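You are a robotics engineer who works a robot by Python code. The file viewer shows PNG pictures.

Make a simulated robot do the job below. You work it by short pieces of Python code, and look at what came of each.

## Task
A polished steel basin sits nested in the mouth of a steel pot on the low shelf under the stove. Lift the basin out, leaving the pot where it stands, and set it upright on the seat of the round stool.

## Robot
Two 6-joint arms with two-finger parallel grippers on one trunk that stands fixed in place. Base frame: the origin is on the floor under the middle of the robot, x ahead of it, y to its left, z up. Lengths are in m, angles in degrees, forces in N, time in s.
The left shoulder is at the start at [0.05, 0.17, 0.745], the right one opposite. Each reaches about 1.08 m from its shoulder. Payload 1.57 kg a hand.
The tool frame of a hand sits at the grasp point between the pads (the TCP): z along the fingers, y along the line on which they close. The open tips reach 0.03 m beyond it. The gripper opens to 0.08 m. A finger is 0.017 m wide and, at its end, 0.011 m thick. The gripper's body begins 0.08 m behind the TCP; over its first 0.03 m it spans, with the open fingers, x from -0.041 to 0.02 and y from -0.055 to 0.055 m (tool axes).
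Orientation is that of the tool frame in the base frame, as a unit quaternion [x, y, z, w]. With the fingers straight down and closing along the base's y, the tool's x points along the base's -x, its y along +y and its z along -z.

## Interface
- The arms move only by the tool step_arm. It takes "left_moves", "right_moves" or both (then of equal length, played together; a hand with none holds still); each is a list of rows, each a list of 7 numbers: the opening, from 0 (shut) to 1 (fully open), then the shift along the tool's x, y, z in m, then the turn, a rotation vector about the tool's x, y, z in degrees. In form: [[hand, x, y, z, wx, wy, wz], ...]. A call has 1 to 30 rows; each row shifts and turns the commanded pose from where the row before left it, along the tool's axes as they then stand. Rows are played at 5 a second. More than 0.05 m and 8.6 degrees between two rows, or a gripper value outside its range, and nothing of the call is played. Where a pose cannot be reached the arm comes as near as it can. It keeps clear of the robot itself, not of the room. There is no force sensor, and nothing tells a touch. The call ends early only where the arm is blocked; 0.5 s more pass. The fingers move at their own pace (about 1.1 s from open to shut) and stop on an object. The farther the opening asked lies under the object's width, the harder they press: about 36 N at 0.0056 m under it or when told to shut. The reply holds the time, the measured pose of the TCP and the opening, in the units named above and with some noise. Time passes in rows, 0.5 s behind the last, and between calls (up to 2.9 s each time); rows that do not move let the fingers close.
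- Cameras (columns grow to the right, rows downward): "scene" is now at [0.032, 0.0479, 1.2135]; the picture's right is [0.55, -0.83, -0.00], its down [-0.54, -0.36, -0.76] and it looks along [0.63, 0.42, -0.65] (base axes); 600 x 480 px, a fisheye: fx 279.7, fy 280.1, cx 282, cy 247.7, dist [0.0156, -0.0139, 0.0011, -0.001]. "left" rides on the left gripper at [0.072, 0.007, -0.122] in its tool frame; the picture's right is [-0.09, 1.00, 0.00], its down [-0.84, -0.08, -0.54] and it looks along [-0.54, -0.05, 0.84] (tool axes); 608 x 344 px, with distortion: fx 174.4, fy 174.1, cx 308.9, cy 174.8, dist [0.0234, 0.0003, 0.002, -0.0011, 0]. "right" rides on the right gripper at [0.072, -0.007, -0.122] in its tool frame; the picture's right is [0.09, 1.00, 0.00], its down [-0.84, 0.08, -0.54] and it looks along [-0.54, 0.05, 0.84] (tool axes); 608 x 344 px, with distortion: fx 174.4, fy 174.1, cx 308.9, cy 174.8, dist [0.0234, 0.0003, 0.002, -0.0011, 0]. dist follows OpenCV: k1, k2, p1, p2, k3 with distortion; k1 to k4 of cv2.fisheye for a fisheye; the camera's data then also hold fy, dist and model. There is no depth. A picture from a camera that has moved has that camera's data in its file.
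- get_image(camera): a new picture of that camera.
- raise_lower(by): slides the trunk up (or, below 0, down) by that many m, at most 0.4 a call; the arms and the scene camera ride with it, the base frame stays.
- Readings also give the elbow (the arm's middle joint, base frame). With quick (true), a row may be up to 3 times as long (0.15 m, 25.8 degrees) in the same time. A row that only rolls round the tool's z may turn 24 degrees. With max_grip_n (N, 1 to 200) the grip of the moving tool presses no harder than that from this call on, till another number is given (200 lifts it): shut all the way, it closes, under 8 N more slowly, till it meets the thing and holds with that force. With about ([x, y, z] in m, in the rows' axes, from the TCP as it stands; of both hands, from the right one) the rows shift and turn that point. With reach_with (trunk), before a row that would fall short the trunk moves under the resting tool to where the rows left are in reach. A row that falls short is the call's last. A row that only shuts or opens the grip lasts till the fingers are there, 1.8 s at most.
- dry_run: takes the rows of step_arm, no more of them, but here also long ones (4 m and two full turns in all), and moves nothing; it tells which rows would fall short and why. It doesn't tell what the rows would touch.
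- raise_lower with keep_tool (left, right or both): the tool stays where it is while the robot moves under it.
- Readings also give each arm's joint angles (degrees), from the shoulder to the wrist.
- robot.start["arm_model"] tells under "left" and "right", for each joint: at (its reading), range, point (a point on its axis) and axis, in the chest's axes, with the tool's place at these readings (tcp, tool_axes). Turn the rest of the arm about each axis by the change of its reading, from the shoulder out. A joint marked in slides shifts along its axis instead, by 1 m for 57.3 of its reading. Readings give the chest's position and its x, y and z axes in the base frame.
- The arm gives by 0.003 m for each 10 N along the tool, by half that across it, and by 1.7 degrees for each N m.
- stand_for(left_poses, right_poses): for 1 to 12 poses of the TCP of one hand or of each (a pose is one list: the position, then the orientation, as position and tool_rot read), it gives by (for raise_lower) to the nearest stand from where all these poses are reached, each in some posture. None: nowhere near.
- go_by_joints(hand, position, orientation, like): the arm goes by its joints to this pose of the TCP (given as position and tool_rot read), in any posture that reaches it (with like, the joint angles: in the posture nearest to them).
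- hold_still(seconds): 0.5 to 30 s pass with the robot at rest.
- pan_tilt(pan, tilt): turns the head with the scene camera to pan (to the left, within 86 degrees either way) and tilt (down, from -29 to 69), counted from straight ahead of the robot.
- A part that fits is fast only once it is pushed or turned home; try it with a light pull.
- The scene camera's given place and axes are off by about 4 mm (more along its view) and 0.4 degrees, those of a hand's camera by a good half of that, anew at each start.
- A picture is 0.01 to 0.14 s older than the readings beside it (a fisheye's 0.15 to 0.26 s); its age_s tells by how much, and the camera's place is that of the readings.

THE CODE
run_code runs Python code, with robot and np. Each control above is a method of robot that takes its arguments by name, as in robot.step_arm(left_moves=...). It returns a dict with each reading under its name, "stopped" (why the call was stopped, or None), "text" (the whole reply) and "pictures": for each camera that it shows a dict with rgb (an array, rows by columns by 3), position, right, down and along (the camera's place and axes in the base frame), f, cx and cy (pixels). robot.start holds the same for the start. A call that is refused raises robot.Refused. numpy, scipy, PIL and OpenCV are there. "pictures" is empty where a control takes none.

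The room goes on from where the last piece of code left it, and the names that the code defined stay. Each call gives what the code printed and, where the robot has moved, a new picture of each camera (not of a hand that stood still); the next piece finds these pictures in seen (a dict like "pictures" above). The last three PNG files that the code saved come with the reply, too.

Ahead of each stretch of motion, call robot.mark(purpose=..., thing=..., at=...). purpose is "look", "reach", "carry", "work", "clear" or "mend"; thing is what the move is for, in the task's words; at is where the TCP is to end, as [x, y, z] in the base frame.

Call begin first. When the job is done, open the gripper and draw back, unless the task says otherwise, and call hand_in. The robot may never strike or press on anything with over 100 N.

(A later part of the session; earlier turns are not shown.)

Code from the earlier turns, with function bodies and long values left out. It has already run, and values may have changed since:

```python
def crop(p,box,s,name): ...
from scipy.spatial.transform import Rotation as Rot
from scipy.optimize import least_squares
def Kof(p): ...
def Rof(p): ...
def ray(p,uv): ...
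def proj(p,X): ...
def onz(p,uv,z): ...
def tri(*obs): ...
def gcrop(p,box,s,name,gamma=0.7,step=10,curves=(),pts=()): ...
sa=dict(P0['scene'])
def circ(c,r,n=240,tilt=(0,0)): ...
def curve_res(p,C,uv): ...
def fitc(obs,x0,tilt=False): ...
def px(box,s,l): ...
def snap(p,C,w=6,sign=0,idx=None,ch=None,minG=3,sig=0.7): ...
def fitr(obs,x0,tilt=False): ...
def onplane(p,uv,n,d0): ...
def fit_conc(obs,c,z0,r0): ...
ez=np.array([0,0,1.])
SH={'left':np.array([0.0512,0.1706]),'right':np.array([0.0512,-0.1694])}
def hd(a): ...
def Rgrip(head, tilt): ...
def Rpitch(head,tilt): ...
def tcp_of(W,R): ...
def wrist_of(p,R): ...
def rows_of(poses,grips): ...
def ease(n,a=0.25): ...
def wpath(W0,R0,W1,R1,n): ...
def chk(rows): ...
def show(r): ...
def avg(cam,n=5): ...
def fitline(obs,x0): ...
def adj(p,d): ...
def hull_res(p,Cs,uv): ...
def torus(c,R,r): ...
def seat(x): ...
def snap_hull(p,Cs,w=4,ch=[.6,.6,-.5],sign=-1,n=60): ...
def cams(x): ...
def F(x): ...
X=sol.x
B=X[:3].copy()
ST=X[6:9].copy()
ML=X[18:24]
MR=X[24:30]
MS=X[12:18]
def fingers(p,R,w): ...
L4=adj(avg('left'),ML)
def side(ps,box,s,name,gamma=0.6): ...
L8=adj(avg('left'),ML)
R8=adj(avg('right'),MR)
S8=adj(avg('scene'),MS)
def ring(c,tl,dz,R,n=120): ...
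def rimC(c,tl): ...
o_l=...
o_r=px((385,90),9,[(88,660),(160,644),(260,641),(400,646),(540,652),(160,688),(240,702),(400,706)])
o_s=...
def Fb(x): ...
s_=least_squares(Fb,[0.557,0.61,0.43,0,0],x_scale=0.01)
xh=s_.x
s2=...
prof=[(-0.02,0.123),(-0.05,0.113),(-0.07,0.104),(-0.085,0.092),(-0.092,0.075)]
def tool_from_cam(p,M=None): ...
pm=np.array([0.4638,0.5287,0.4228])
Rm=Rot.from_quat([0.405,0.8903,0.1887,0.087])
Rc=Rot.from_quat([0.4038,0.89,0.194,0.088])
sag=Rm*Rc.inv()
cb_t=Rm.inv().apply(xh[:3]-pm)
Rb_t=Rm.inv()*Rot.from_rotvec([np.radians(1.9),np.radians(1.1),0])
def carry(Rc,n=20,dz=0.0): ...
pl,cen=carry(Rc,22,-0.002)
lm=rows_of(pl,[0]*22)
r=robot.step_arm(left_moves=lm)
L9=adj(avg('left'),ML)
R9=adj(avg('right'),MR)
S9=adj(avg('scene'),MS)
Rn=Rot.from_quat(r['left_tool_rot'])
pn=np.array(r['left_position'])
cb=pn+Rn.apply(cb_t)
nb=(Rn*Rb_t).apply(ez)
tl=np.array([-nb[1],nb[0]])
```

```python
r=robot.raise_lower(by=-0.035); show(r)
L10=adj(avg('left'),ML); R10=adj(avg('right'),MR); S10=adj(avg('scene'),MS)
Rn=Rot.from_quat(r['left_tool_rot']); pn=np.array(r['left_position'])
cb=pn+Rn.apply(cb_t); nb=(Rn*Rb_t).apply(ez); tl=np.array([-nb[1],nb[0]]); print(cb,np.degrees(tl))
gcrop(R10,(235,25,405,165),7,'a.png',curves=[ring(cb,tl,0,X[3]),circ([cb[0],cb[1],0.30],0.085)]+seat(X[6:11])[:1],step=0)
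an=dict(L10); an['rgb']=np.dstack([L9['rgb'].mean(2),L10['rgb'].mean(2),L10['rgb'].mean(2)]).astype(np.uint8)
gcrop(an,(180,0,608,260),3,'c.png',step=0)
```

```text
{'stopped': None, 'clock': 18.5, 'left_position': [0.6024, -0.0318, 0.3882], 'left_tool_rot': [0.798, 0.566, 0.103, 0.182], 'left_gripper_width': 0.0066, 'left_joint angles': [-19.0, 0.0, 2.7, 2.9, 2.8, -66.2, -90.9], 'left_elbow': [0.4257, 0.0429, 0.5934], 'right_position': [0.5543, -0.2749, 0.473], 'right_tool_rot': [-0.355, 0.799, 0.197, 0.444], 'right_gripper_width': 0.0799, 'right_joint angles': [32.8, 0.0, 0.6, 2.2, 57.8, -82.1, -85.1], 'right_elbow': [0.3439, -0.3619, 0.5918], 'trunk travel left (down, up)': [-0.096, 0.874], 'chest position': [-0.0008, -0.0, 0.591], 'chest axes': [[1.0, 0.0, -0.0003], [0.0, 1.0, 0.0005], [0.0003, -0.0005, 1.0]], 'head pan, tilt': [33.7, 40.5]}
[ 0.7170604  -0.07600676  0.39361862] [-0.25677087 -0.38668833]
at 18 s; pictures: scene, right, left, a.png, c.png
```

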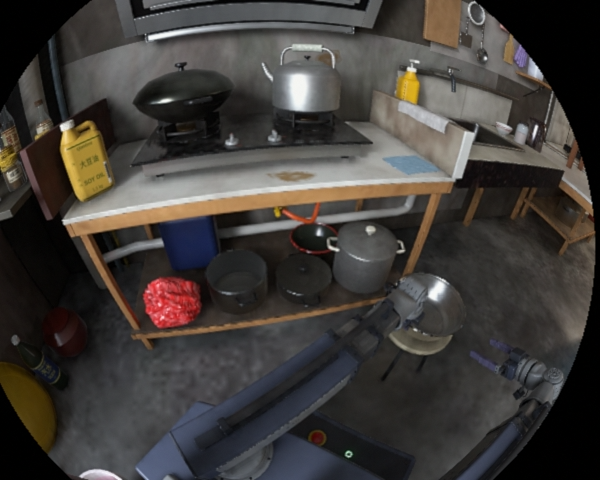

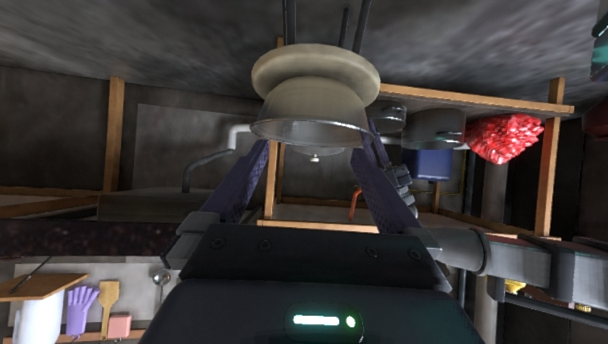

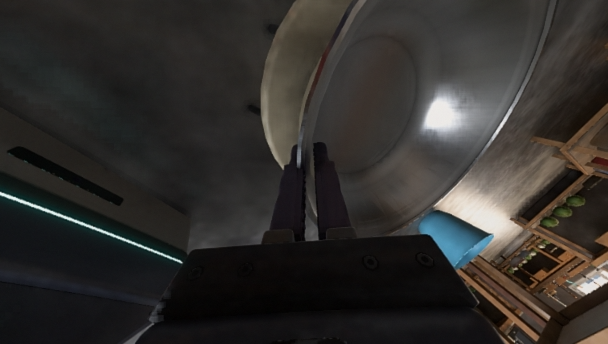

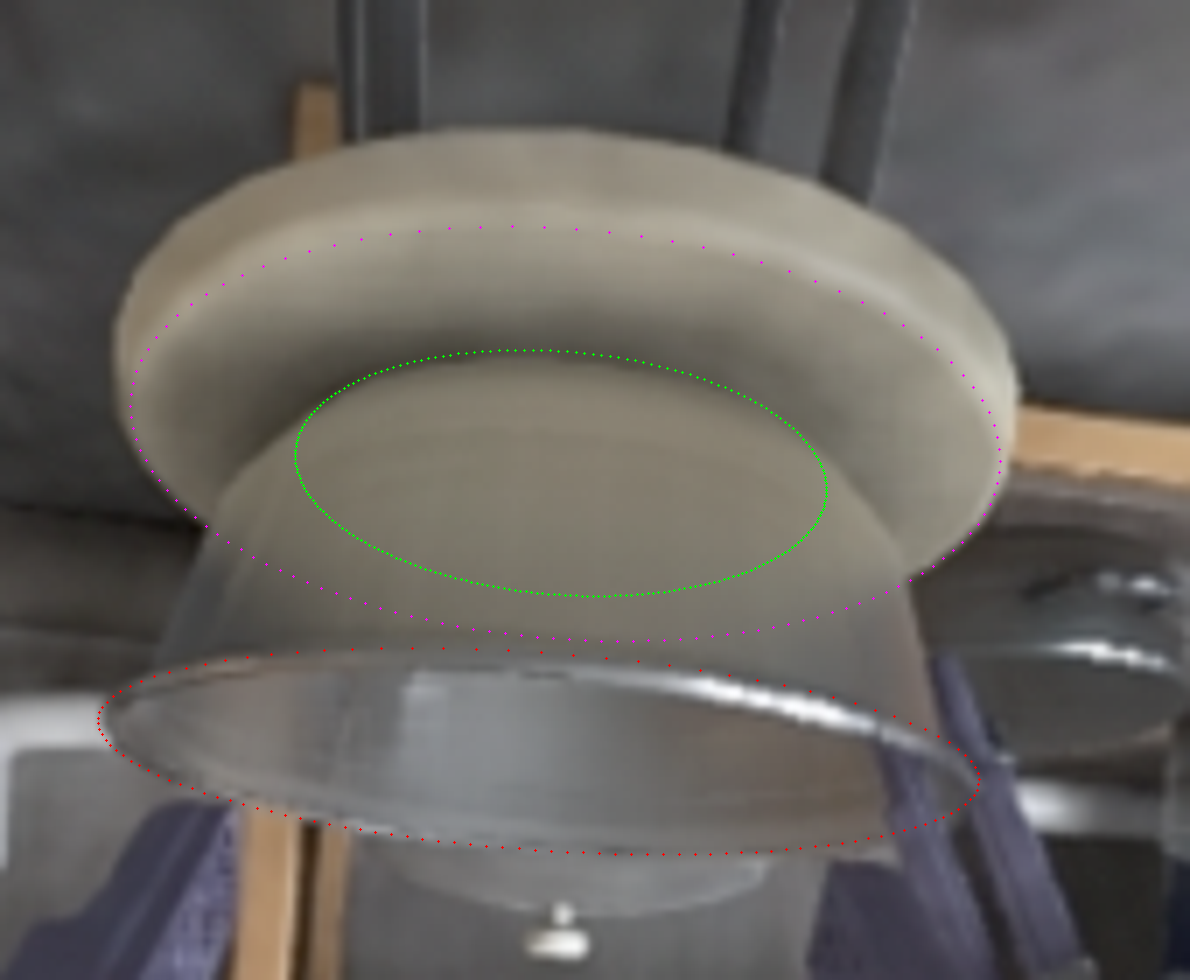

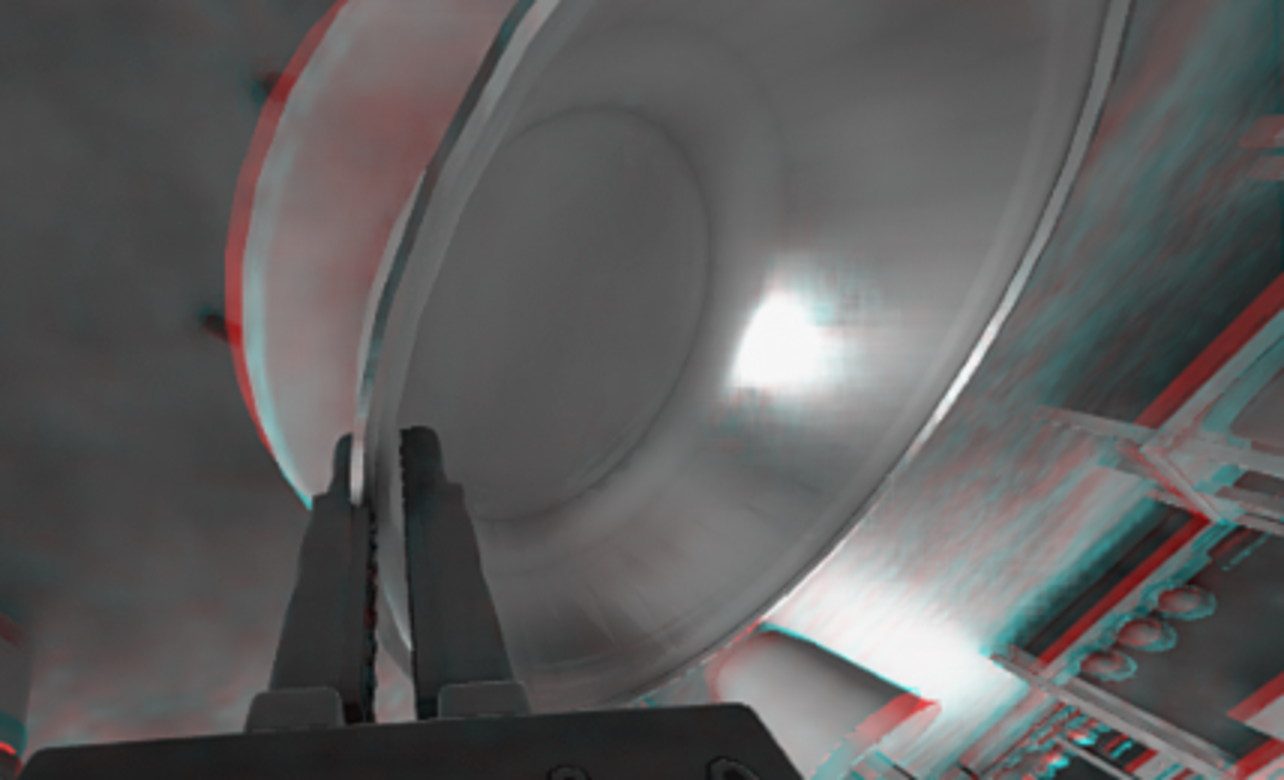

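```python
r=robot.raise_lower(by=-0.004); show(r)
L11=adj(avg('left'),ML); R11=adj(avg('right'),MR)
Rn=Rot.from_quat(r['left_tool_rot']); pn=np.array(r['left_position'])
cb=pn+Rn.apply(cb_t); nb=(Rn*Rb_t).apply(ez); tl=np.array([-nb[1],nb[0]]); print(cb,np.degrees(tl))
gcrop(R11,(235,25,405,165),7,'a.png',curves=[ring(cb,tl,0,X[3]),circ([cb[0],cb[1],0.30],0.085)]+seat(X[6:11])[:1],step=0)
an=dict(L11); an['rgb']=np.dstack([L10['rgb'].mean(2),L11['rgb'].mean(2),L11['rgb'].mean(2)]).astype(np.uint8)
gcrop(an,(180,0,608,260),3,'c.png',step=0)
for p in(L9,L10,L11): print(p['position'].round(4),np.degrees(np.arcsin(p['right'][2])).round(2),np.degrees(np.arcsin(p['down'][2])).round(2))
```

```text
{'stopped': None, 'clock': 19.1, 'left_position': [0.6024, -0.0314, 0.3833], 'left_tool_rot': [0.798, 0.566, 0.103, 0.181], 'left_gripper_width': 0.0066, 'left_joint angles': [-19.0, 0.0, 2.8, 2.9, 2.8, -66.2, -90.9], 'left_elbow': [0.4256, 0.0404, 0.5868], 'right_position': [0.5528, -0.2746, 0.469], 'right_tool_rot': [-0.355, 0.799, 0.197, 0.444], 'right_gripper_width': 0.0799, 'right_joint angles': [32.8, 0.0, 0.6, 2.2, 57.7, -82.1, -85.1], 'right_elbow': [0.3447, -0.3584, 0.5892], 'trunk travel left (down, up)': [-0.092, 0.878], 'chest position': [-0.0006, -0.0013, 0.5858], 'chest axes': [[1.0, 0.0, -0.0004], [0.0, 1.0, 0.0006], [0.0004, -0.0006, 1.0]], 'head pan, tilt': [33.7, 40.5]}
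[ 0.71707552 -0.07559164  0.38851842] [-0.16532125 -0.32192074]
[0.5873 0.0526 0.5321] 24.36 29.63
[0.5884 0.0531 0.4978] 24.31 29.72
[0.5877 0.0534 0.4929] 24.14 29.79
at 19 s; pictures: scene, right, left, a.png, c.png
```

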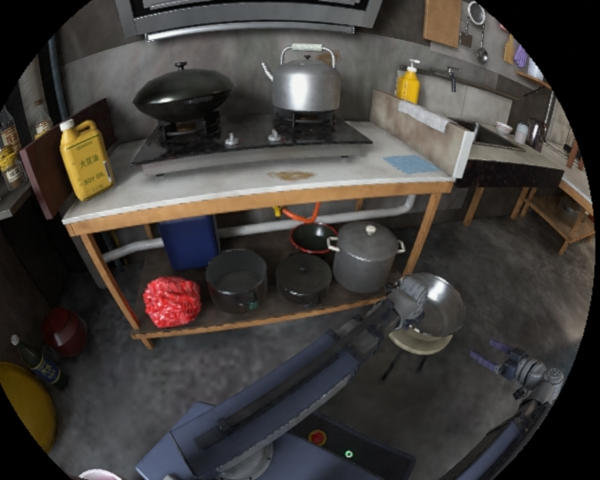

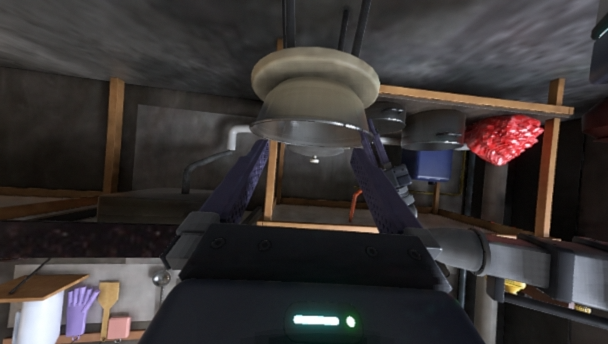

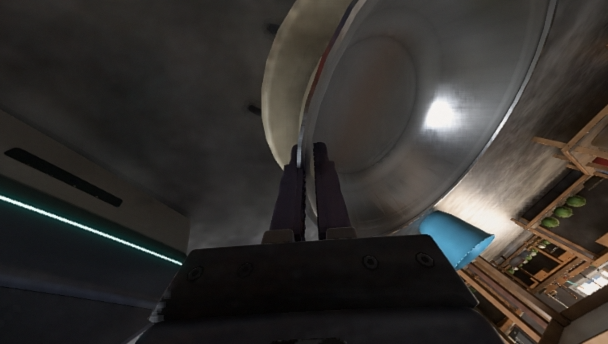

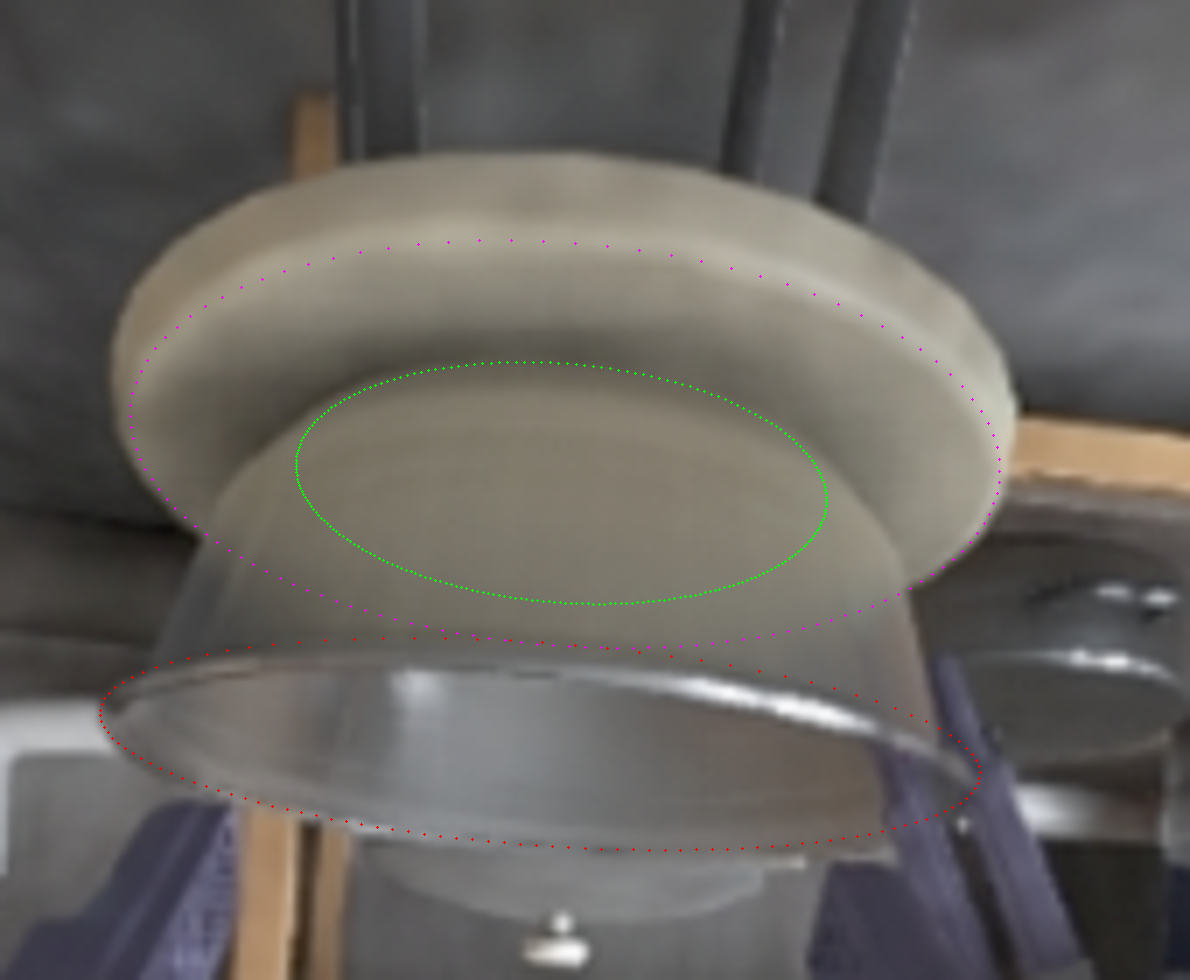

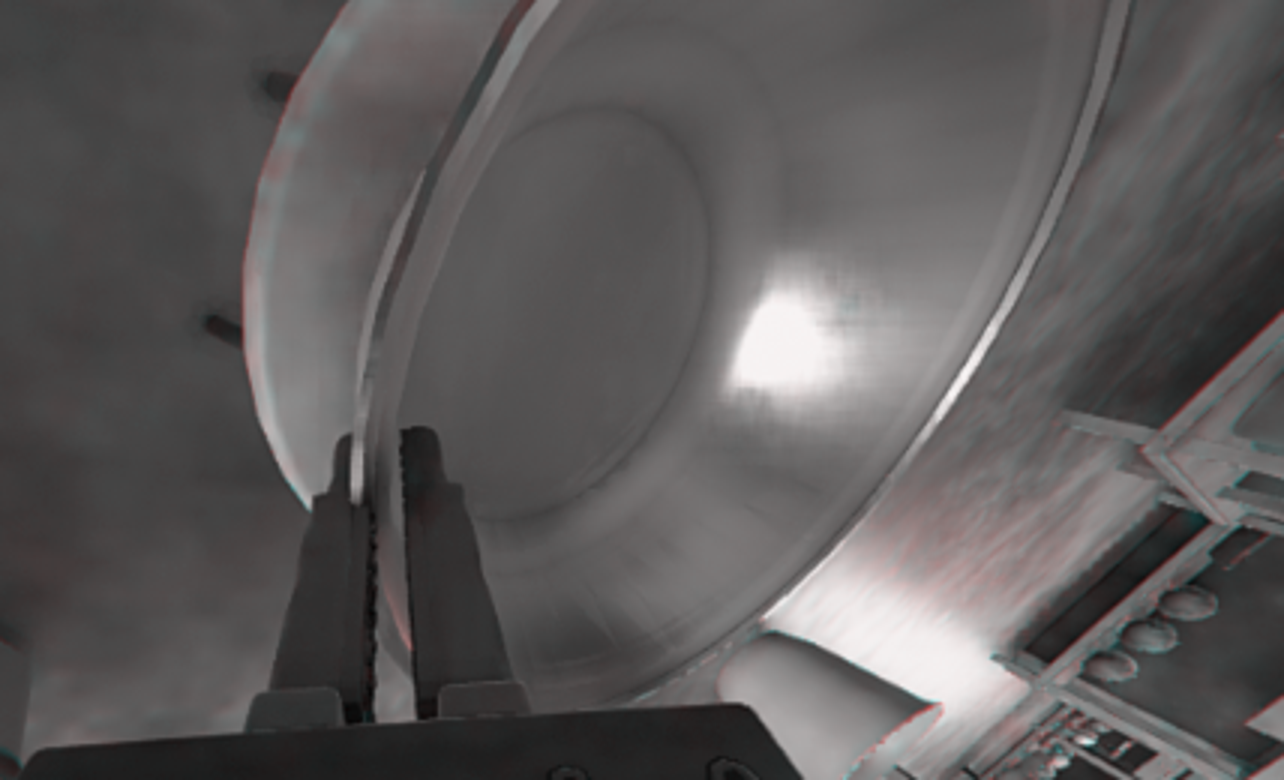

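```python
def stretch(p,box,s,name,lo,hi,curves=()):
    q=dict(p); q['rgb']=np.clip((p['rgb'].astype(float)-lo)/(hi-lo)*255,0,255).astype(np.uint8); gcrop(q,box,s,name,gamma=1,curves=curves,step=10)
R11b=adj(avg('right',12),MR)
stretch(R11b,(245,60,385,150),9,'a.png',20,120)
stretch(R9,(245,60,385,150),9,'b.png',20,120)
stretch(R8,(390,125,475,175),13,'c.png',15,80)
```

```text
at 19 s; pictures: a.png, b.png, c.png
```

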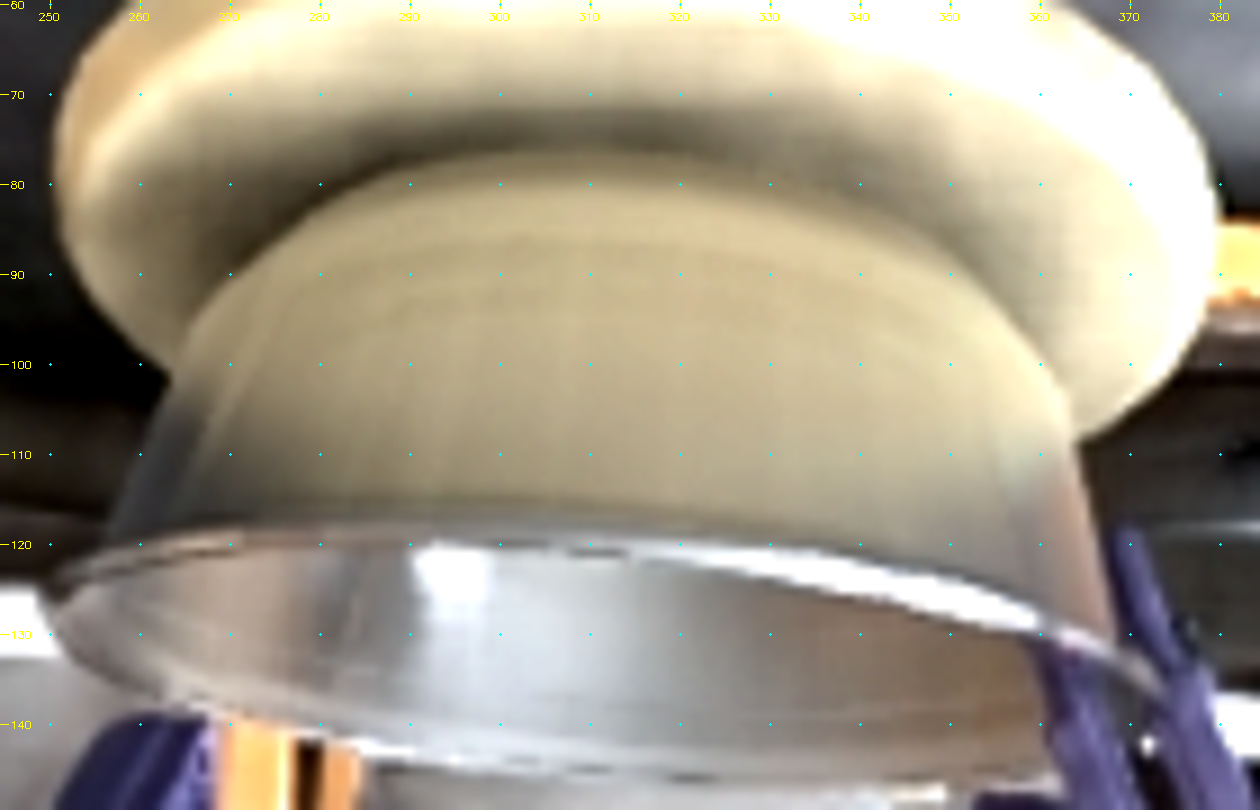

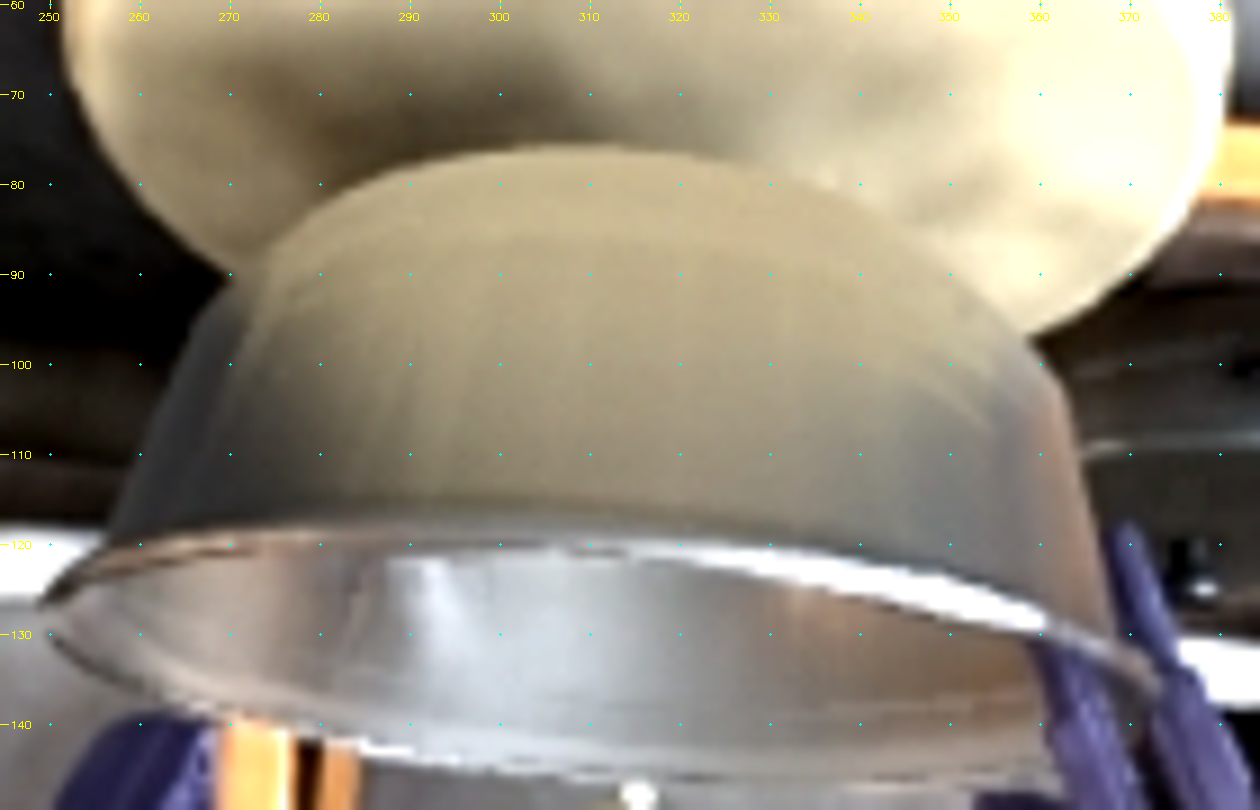

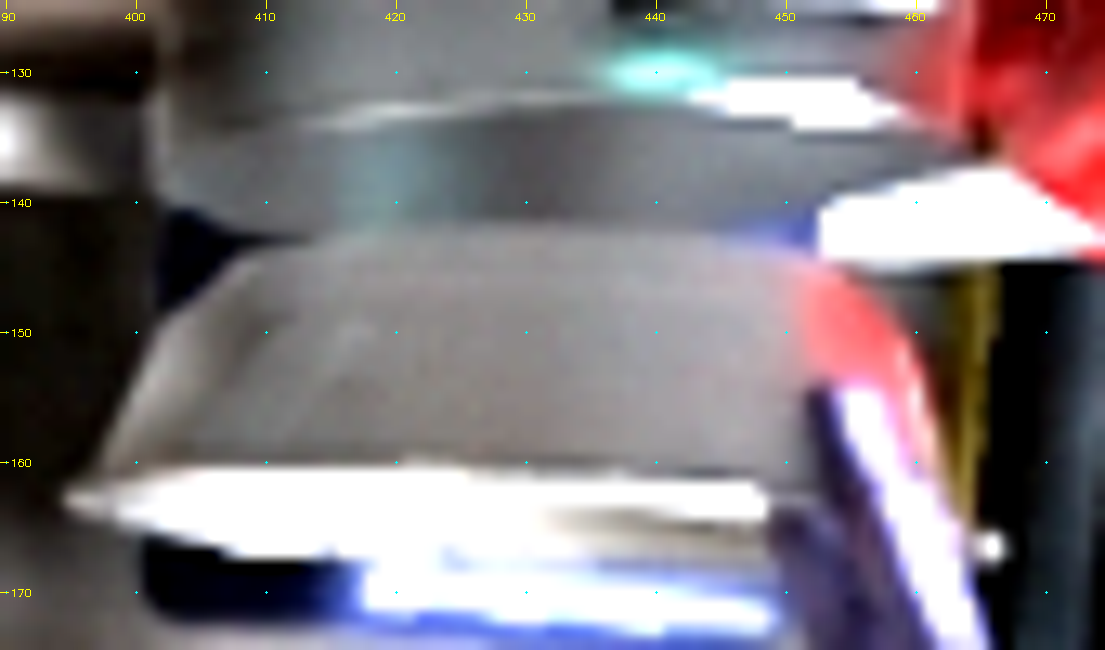

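```python
sil9=px((245,60),9,[(108,535),(150,425),(198,318),(235,280),(300,220),(380,177),(480,151),(580,143),(700,152),(820,186),(920,243),(1000,310),(1060,382),(1085,470),(1110,600)])
rim9=px((245,60),9,[(40,607),(130,690),(280,737),(480,772),(700,784),(900,785),(1170,705),(250,528),(500,520),(750,536),(950,575)])
sil8=px((390,125),13,[(103,462),(158,325),(245,252),(330,236),(500,223),(680,228),(820,256),(880,305),(918,352),(945,470)])
rim8=px((390,125),13,[(60,500),(230,552),(430,570),(250,465),(550,468)])
st11=snap_hull(R11b,seat(X[6:11]),w=4); st11=np.array([u for u in st11 if u[1]<96 or (u[0]>366 and u[1]<106)])
def body(c,tl,y): return [ring(c,tl,-0.005,y[0]),ring(c,tl,-y[1],y[2]),ring(c,tl,-y[3],y[4])]
def Fg(x):
    c=np.r_[cb[:2]+x[0:2],x[2]]; tl_=x[3:5]; y=x[5:10]; c8=xh[:3]+x[10:13]
    sx=X[6:11].copy(); sx[:3]+=x[13:16]
    return np.r_[hull_res(R11b,body(c,tl_,y),sil9),hull_res(R11b,rimC(c,tl_),rim9),hull_res(R8,body(c8,xh[3:],y),sil8),hull_res(R8,rimC(c8,xh[3:]),rim8),hull_res(R11b,seat(sx),st11)/1.5,
        x[0:2]/0.004,x[3:5]/0.015,x[10:13]/0.006,x[13:15]/0.004,(x[0:2]-x[13:15])/0.002]
sg=least_squares(Fg,np.r_[0,0,cb[2],0,0,0.129,0.062,0.11,0.09,0.087,np.zeros(6)],x_scale=0.003); x=sg.x
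print(x.round(4),np.sqrt(np.mean(sg.fun**2)))
cv=np.linalg.inv(sg.jac.T@sg.jac); g=np.zeros(16); g[2]=1;g[8]=-1;g[15]=-1
print('gap',x[2]-x[8]-(X[8]+x[15]),'+-',np.sqrt(g@cv@g)*0.6)
```

```text
[ 5.000e-04  7.000e-04  3.911e-01 -8.900e-03  4.600e-03  1.265e-01
  6.480e-02  1.104e-01  9.120e-02  8.790e-02  4.300e-03 -1.700e-03
  2.200e-03  1.600e-03 -2.000e-04  6.000e-04] 0.2856378540616217
gap -0.0004906556261052297 +- 0.0016936645030343966
at 19 s; pictures: none, as the robot has not moved
```

```python
robot.mark(purpose='clear',thing='basin',at=[0.602,-0.031,0.523])
r=robot.step_arm(left_moves=[[1,0,0,0,0,0,0]]); show(r)
R12=adj(avg('right'),MR)
an=dict(R12); an['rgb']=np.dstack([R11b['rgb'].mean(2),R12['rgb'].mean(2),R12['rgb'].mean(2)]).astype(np.uint8)
gcrop(an,(235,25,415,175),6,'a.png',step=0)
```

```text
{'stopped': None, 'clock': 20.9, 'left_position': [0.6025, -0.0311, 0.3837], 'left_tool_rot': [0.797, 0.566, 0.102, 0.182], 'left_gripper_width': 0.0801, 'left_joint angles': [-19.0, 0.0, 2.8, 2.9, 2.9, -66.2, -91.0], 'left_elbow': [0.4279, 0.0387, 0.5892], 'right_position': [0.5527, -0.2746, 0.4693], 'right_tool_rot': [-0.355, 0.799, 0.197, 0.444], 'right_gripper_width': 0.0799, 'right_joint angles': [32.8, 0.0, 0.6, 2.2, 57.7, -82.1, -85.1], 'right_elbow': [0.3456, -0.3589, 0.5861], "left joints allow a turn about the tool's z of": [80.0, -260.0], 'trunk travel left (down, up)': [-0.092, 0.878], 'chest position': [-0.0007, -0.0013, 0.586], 'chest axes': [[1.0, 0.0, -0.0001], [0.0, 1.0, 0.0005], [0.0001, -0.0005, 1.0]], 'head pan, tilt': [33.7, 40.5]}
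at 21 s; pictures: scene, left, a.png
```

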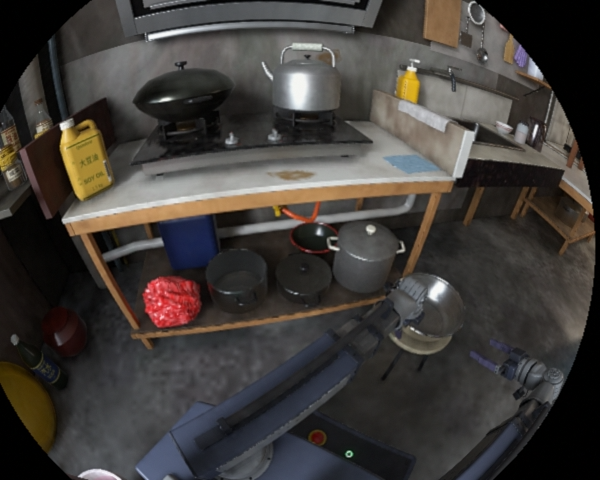

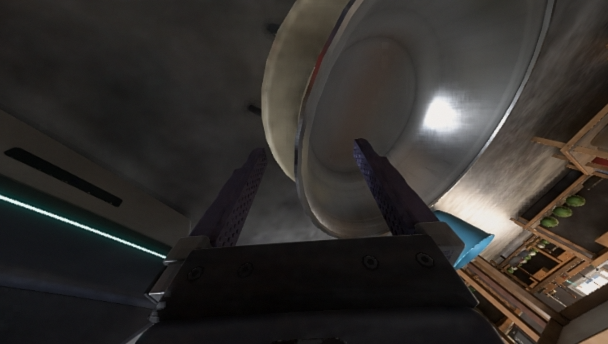

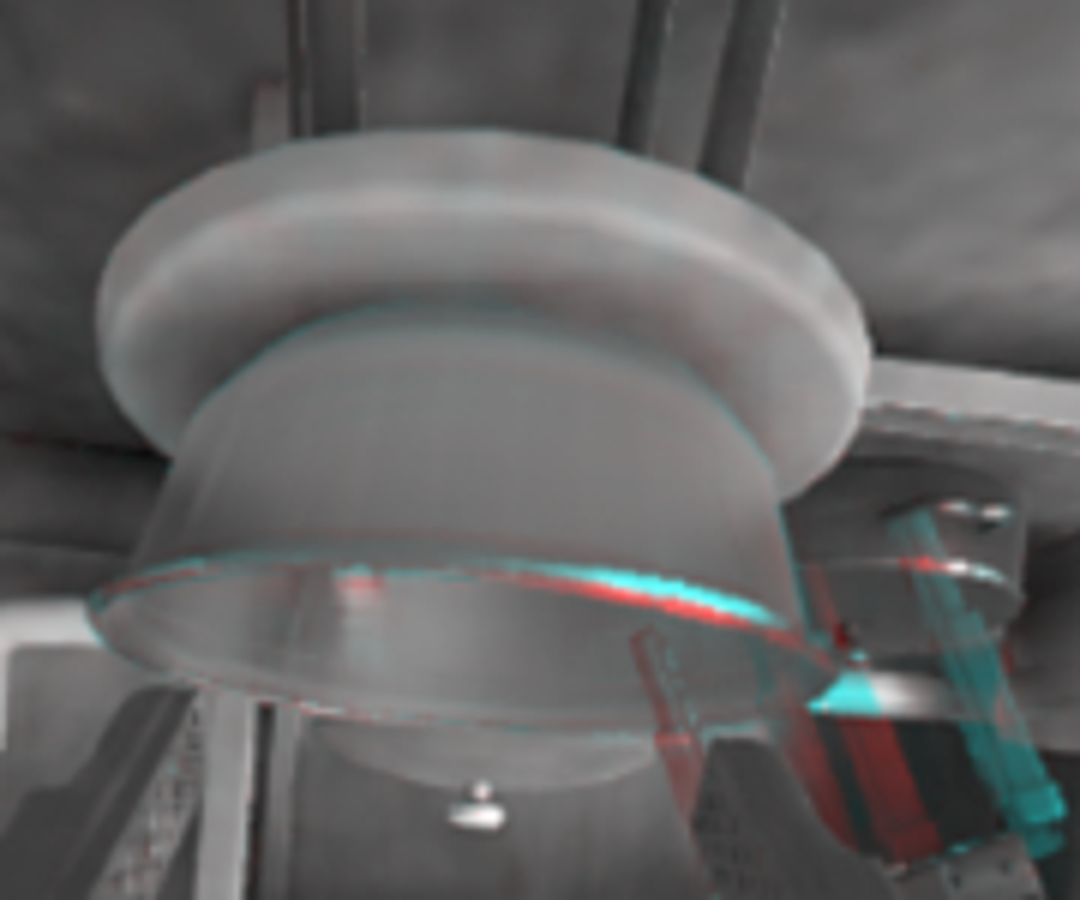

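```python
r=robot.raise_lower(by=0.157); show(r)
LF=adj(avg('left'),ML); RF=adj(avg('right'),MR); SF=adj(avg('scene'),MS)
cf=np.array([0.717,-0.076,0.389])
gcrop(RF,(230,0,410,110),6,'a.png',curves=[circ(cf,X[3])]+seat(X[6:11])[:1],step=0)
side([sa,SF],(130,235,470,400),3,'b.png',gamma=0.7)
gcrop(SF,(195,250,285,345),10,'c.png',curves=[circ([B[0],B[1],X[4]],X[5],90)],step=0)
```

```text
{'stopped': None, 'clock': 23.3, 'left_position': [0.6026, -0.0306, 0.5432], 'left_tool_rot': [0.797, 0.567, 0.101, 0.182], 'left_gripper_width': 0.0801, 'left_joint angles': [-18.9, 0.0, 2.8, 2.9, 2.9, -66.2, -91.0], 'left_elbow': [0.4295, 0.0387, 0.7443], 'right_position': [0.5531, -0.275, 0.6259], 'right_tool_rot': [-0.355, 0.799, 0.196, 0.444], 'right_gripper_width': 0.0799, 'right_joint angles': [32.8, 0.0, 0.6, 2.2, 57.6, -82.0, -85.0], 'right_elbow': [0.3418, -0.3578, 0.7474], 'trunk travel left (down, up)': [-0.249, 0.721], 'chest position': [0.0002, -0.001, 0.7423], 'chest axes': [[1.0, 0.0, -0.0001], [0.0, 1.0, 0.0005], [0.0001, -0.0005, 1.0]], 'head pan, tilt': [33.7, 40.5]}
at 23 s; pictures: scene, right, left, a.png, b.png, c.png
```

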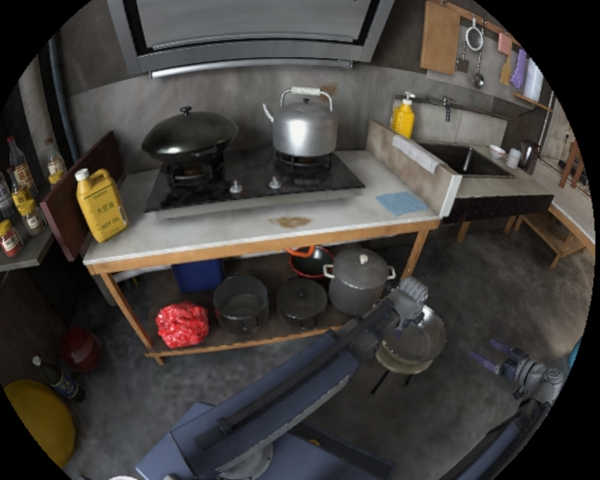

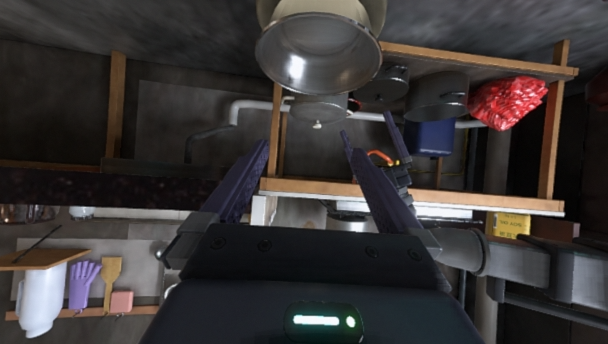

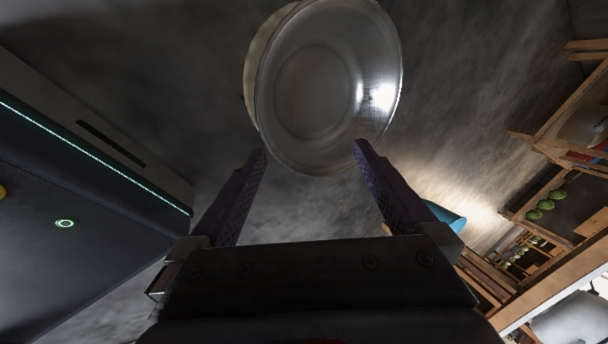

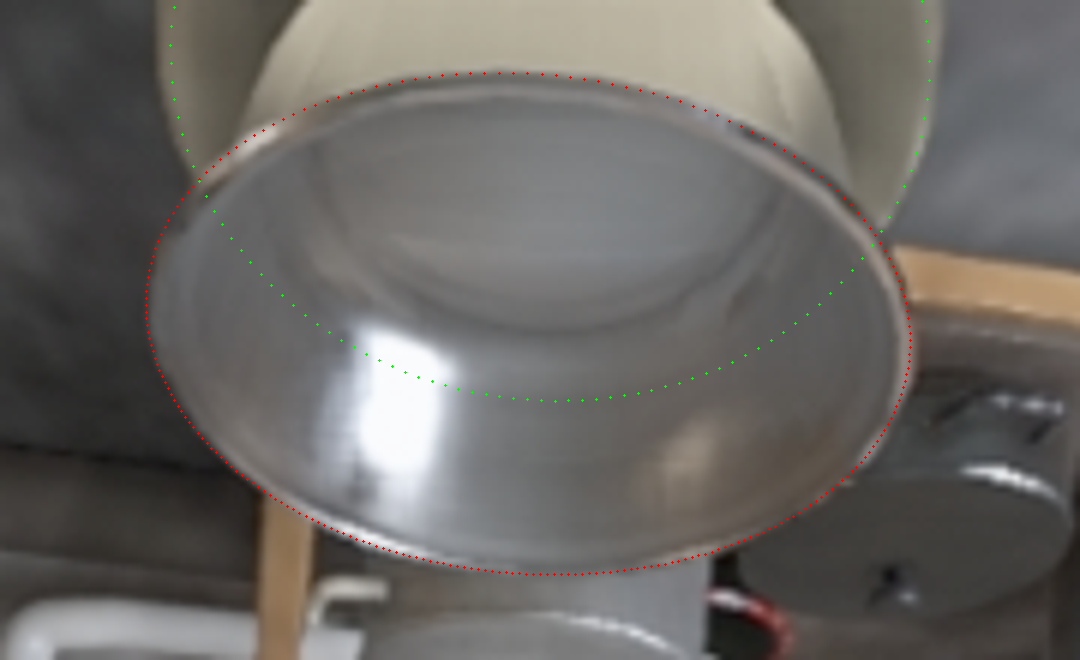

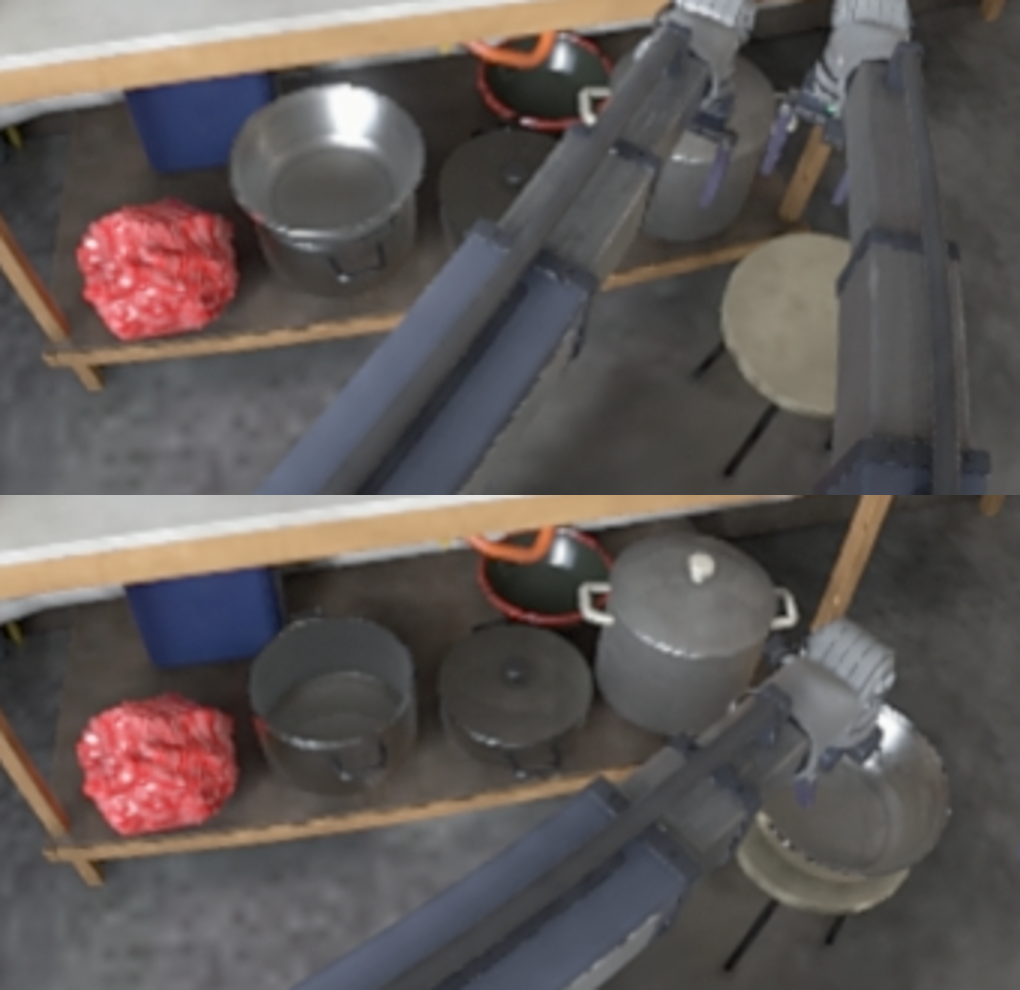

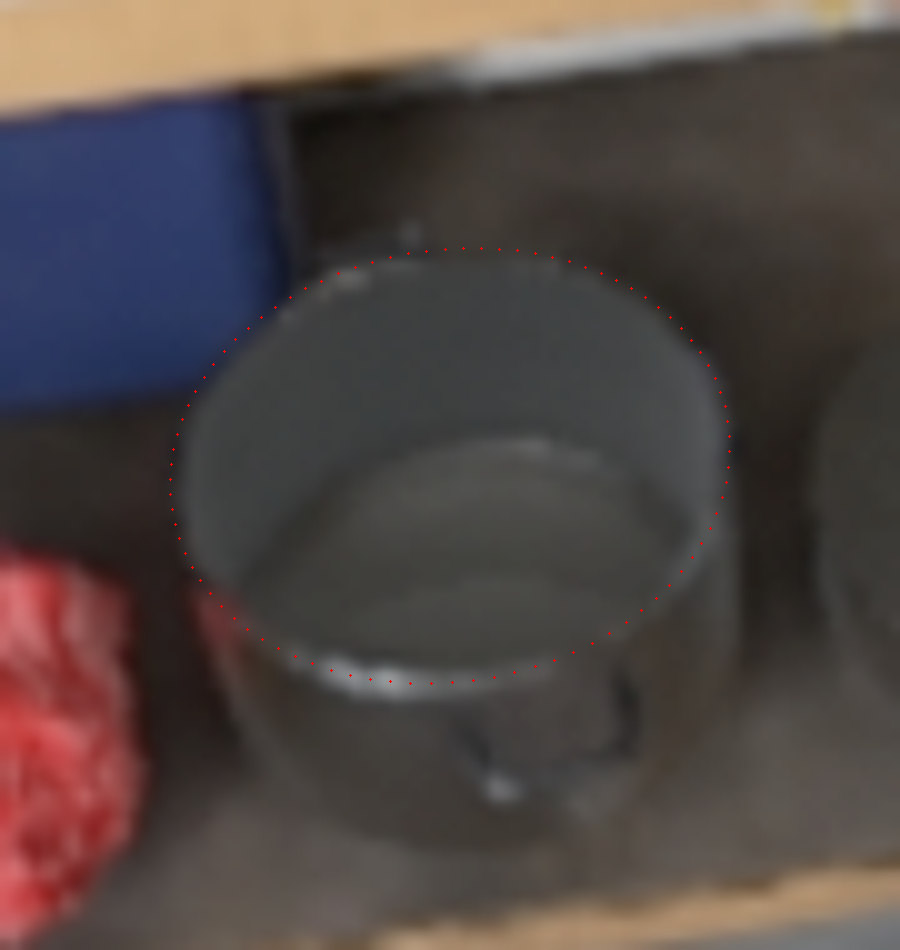

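Request:
hand_in()

```text
Handed in.
```

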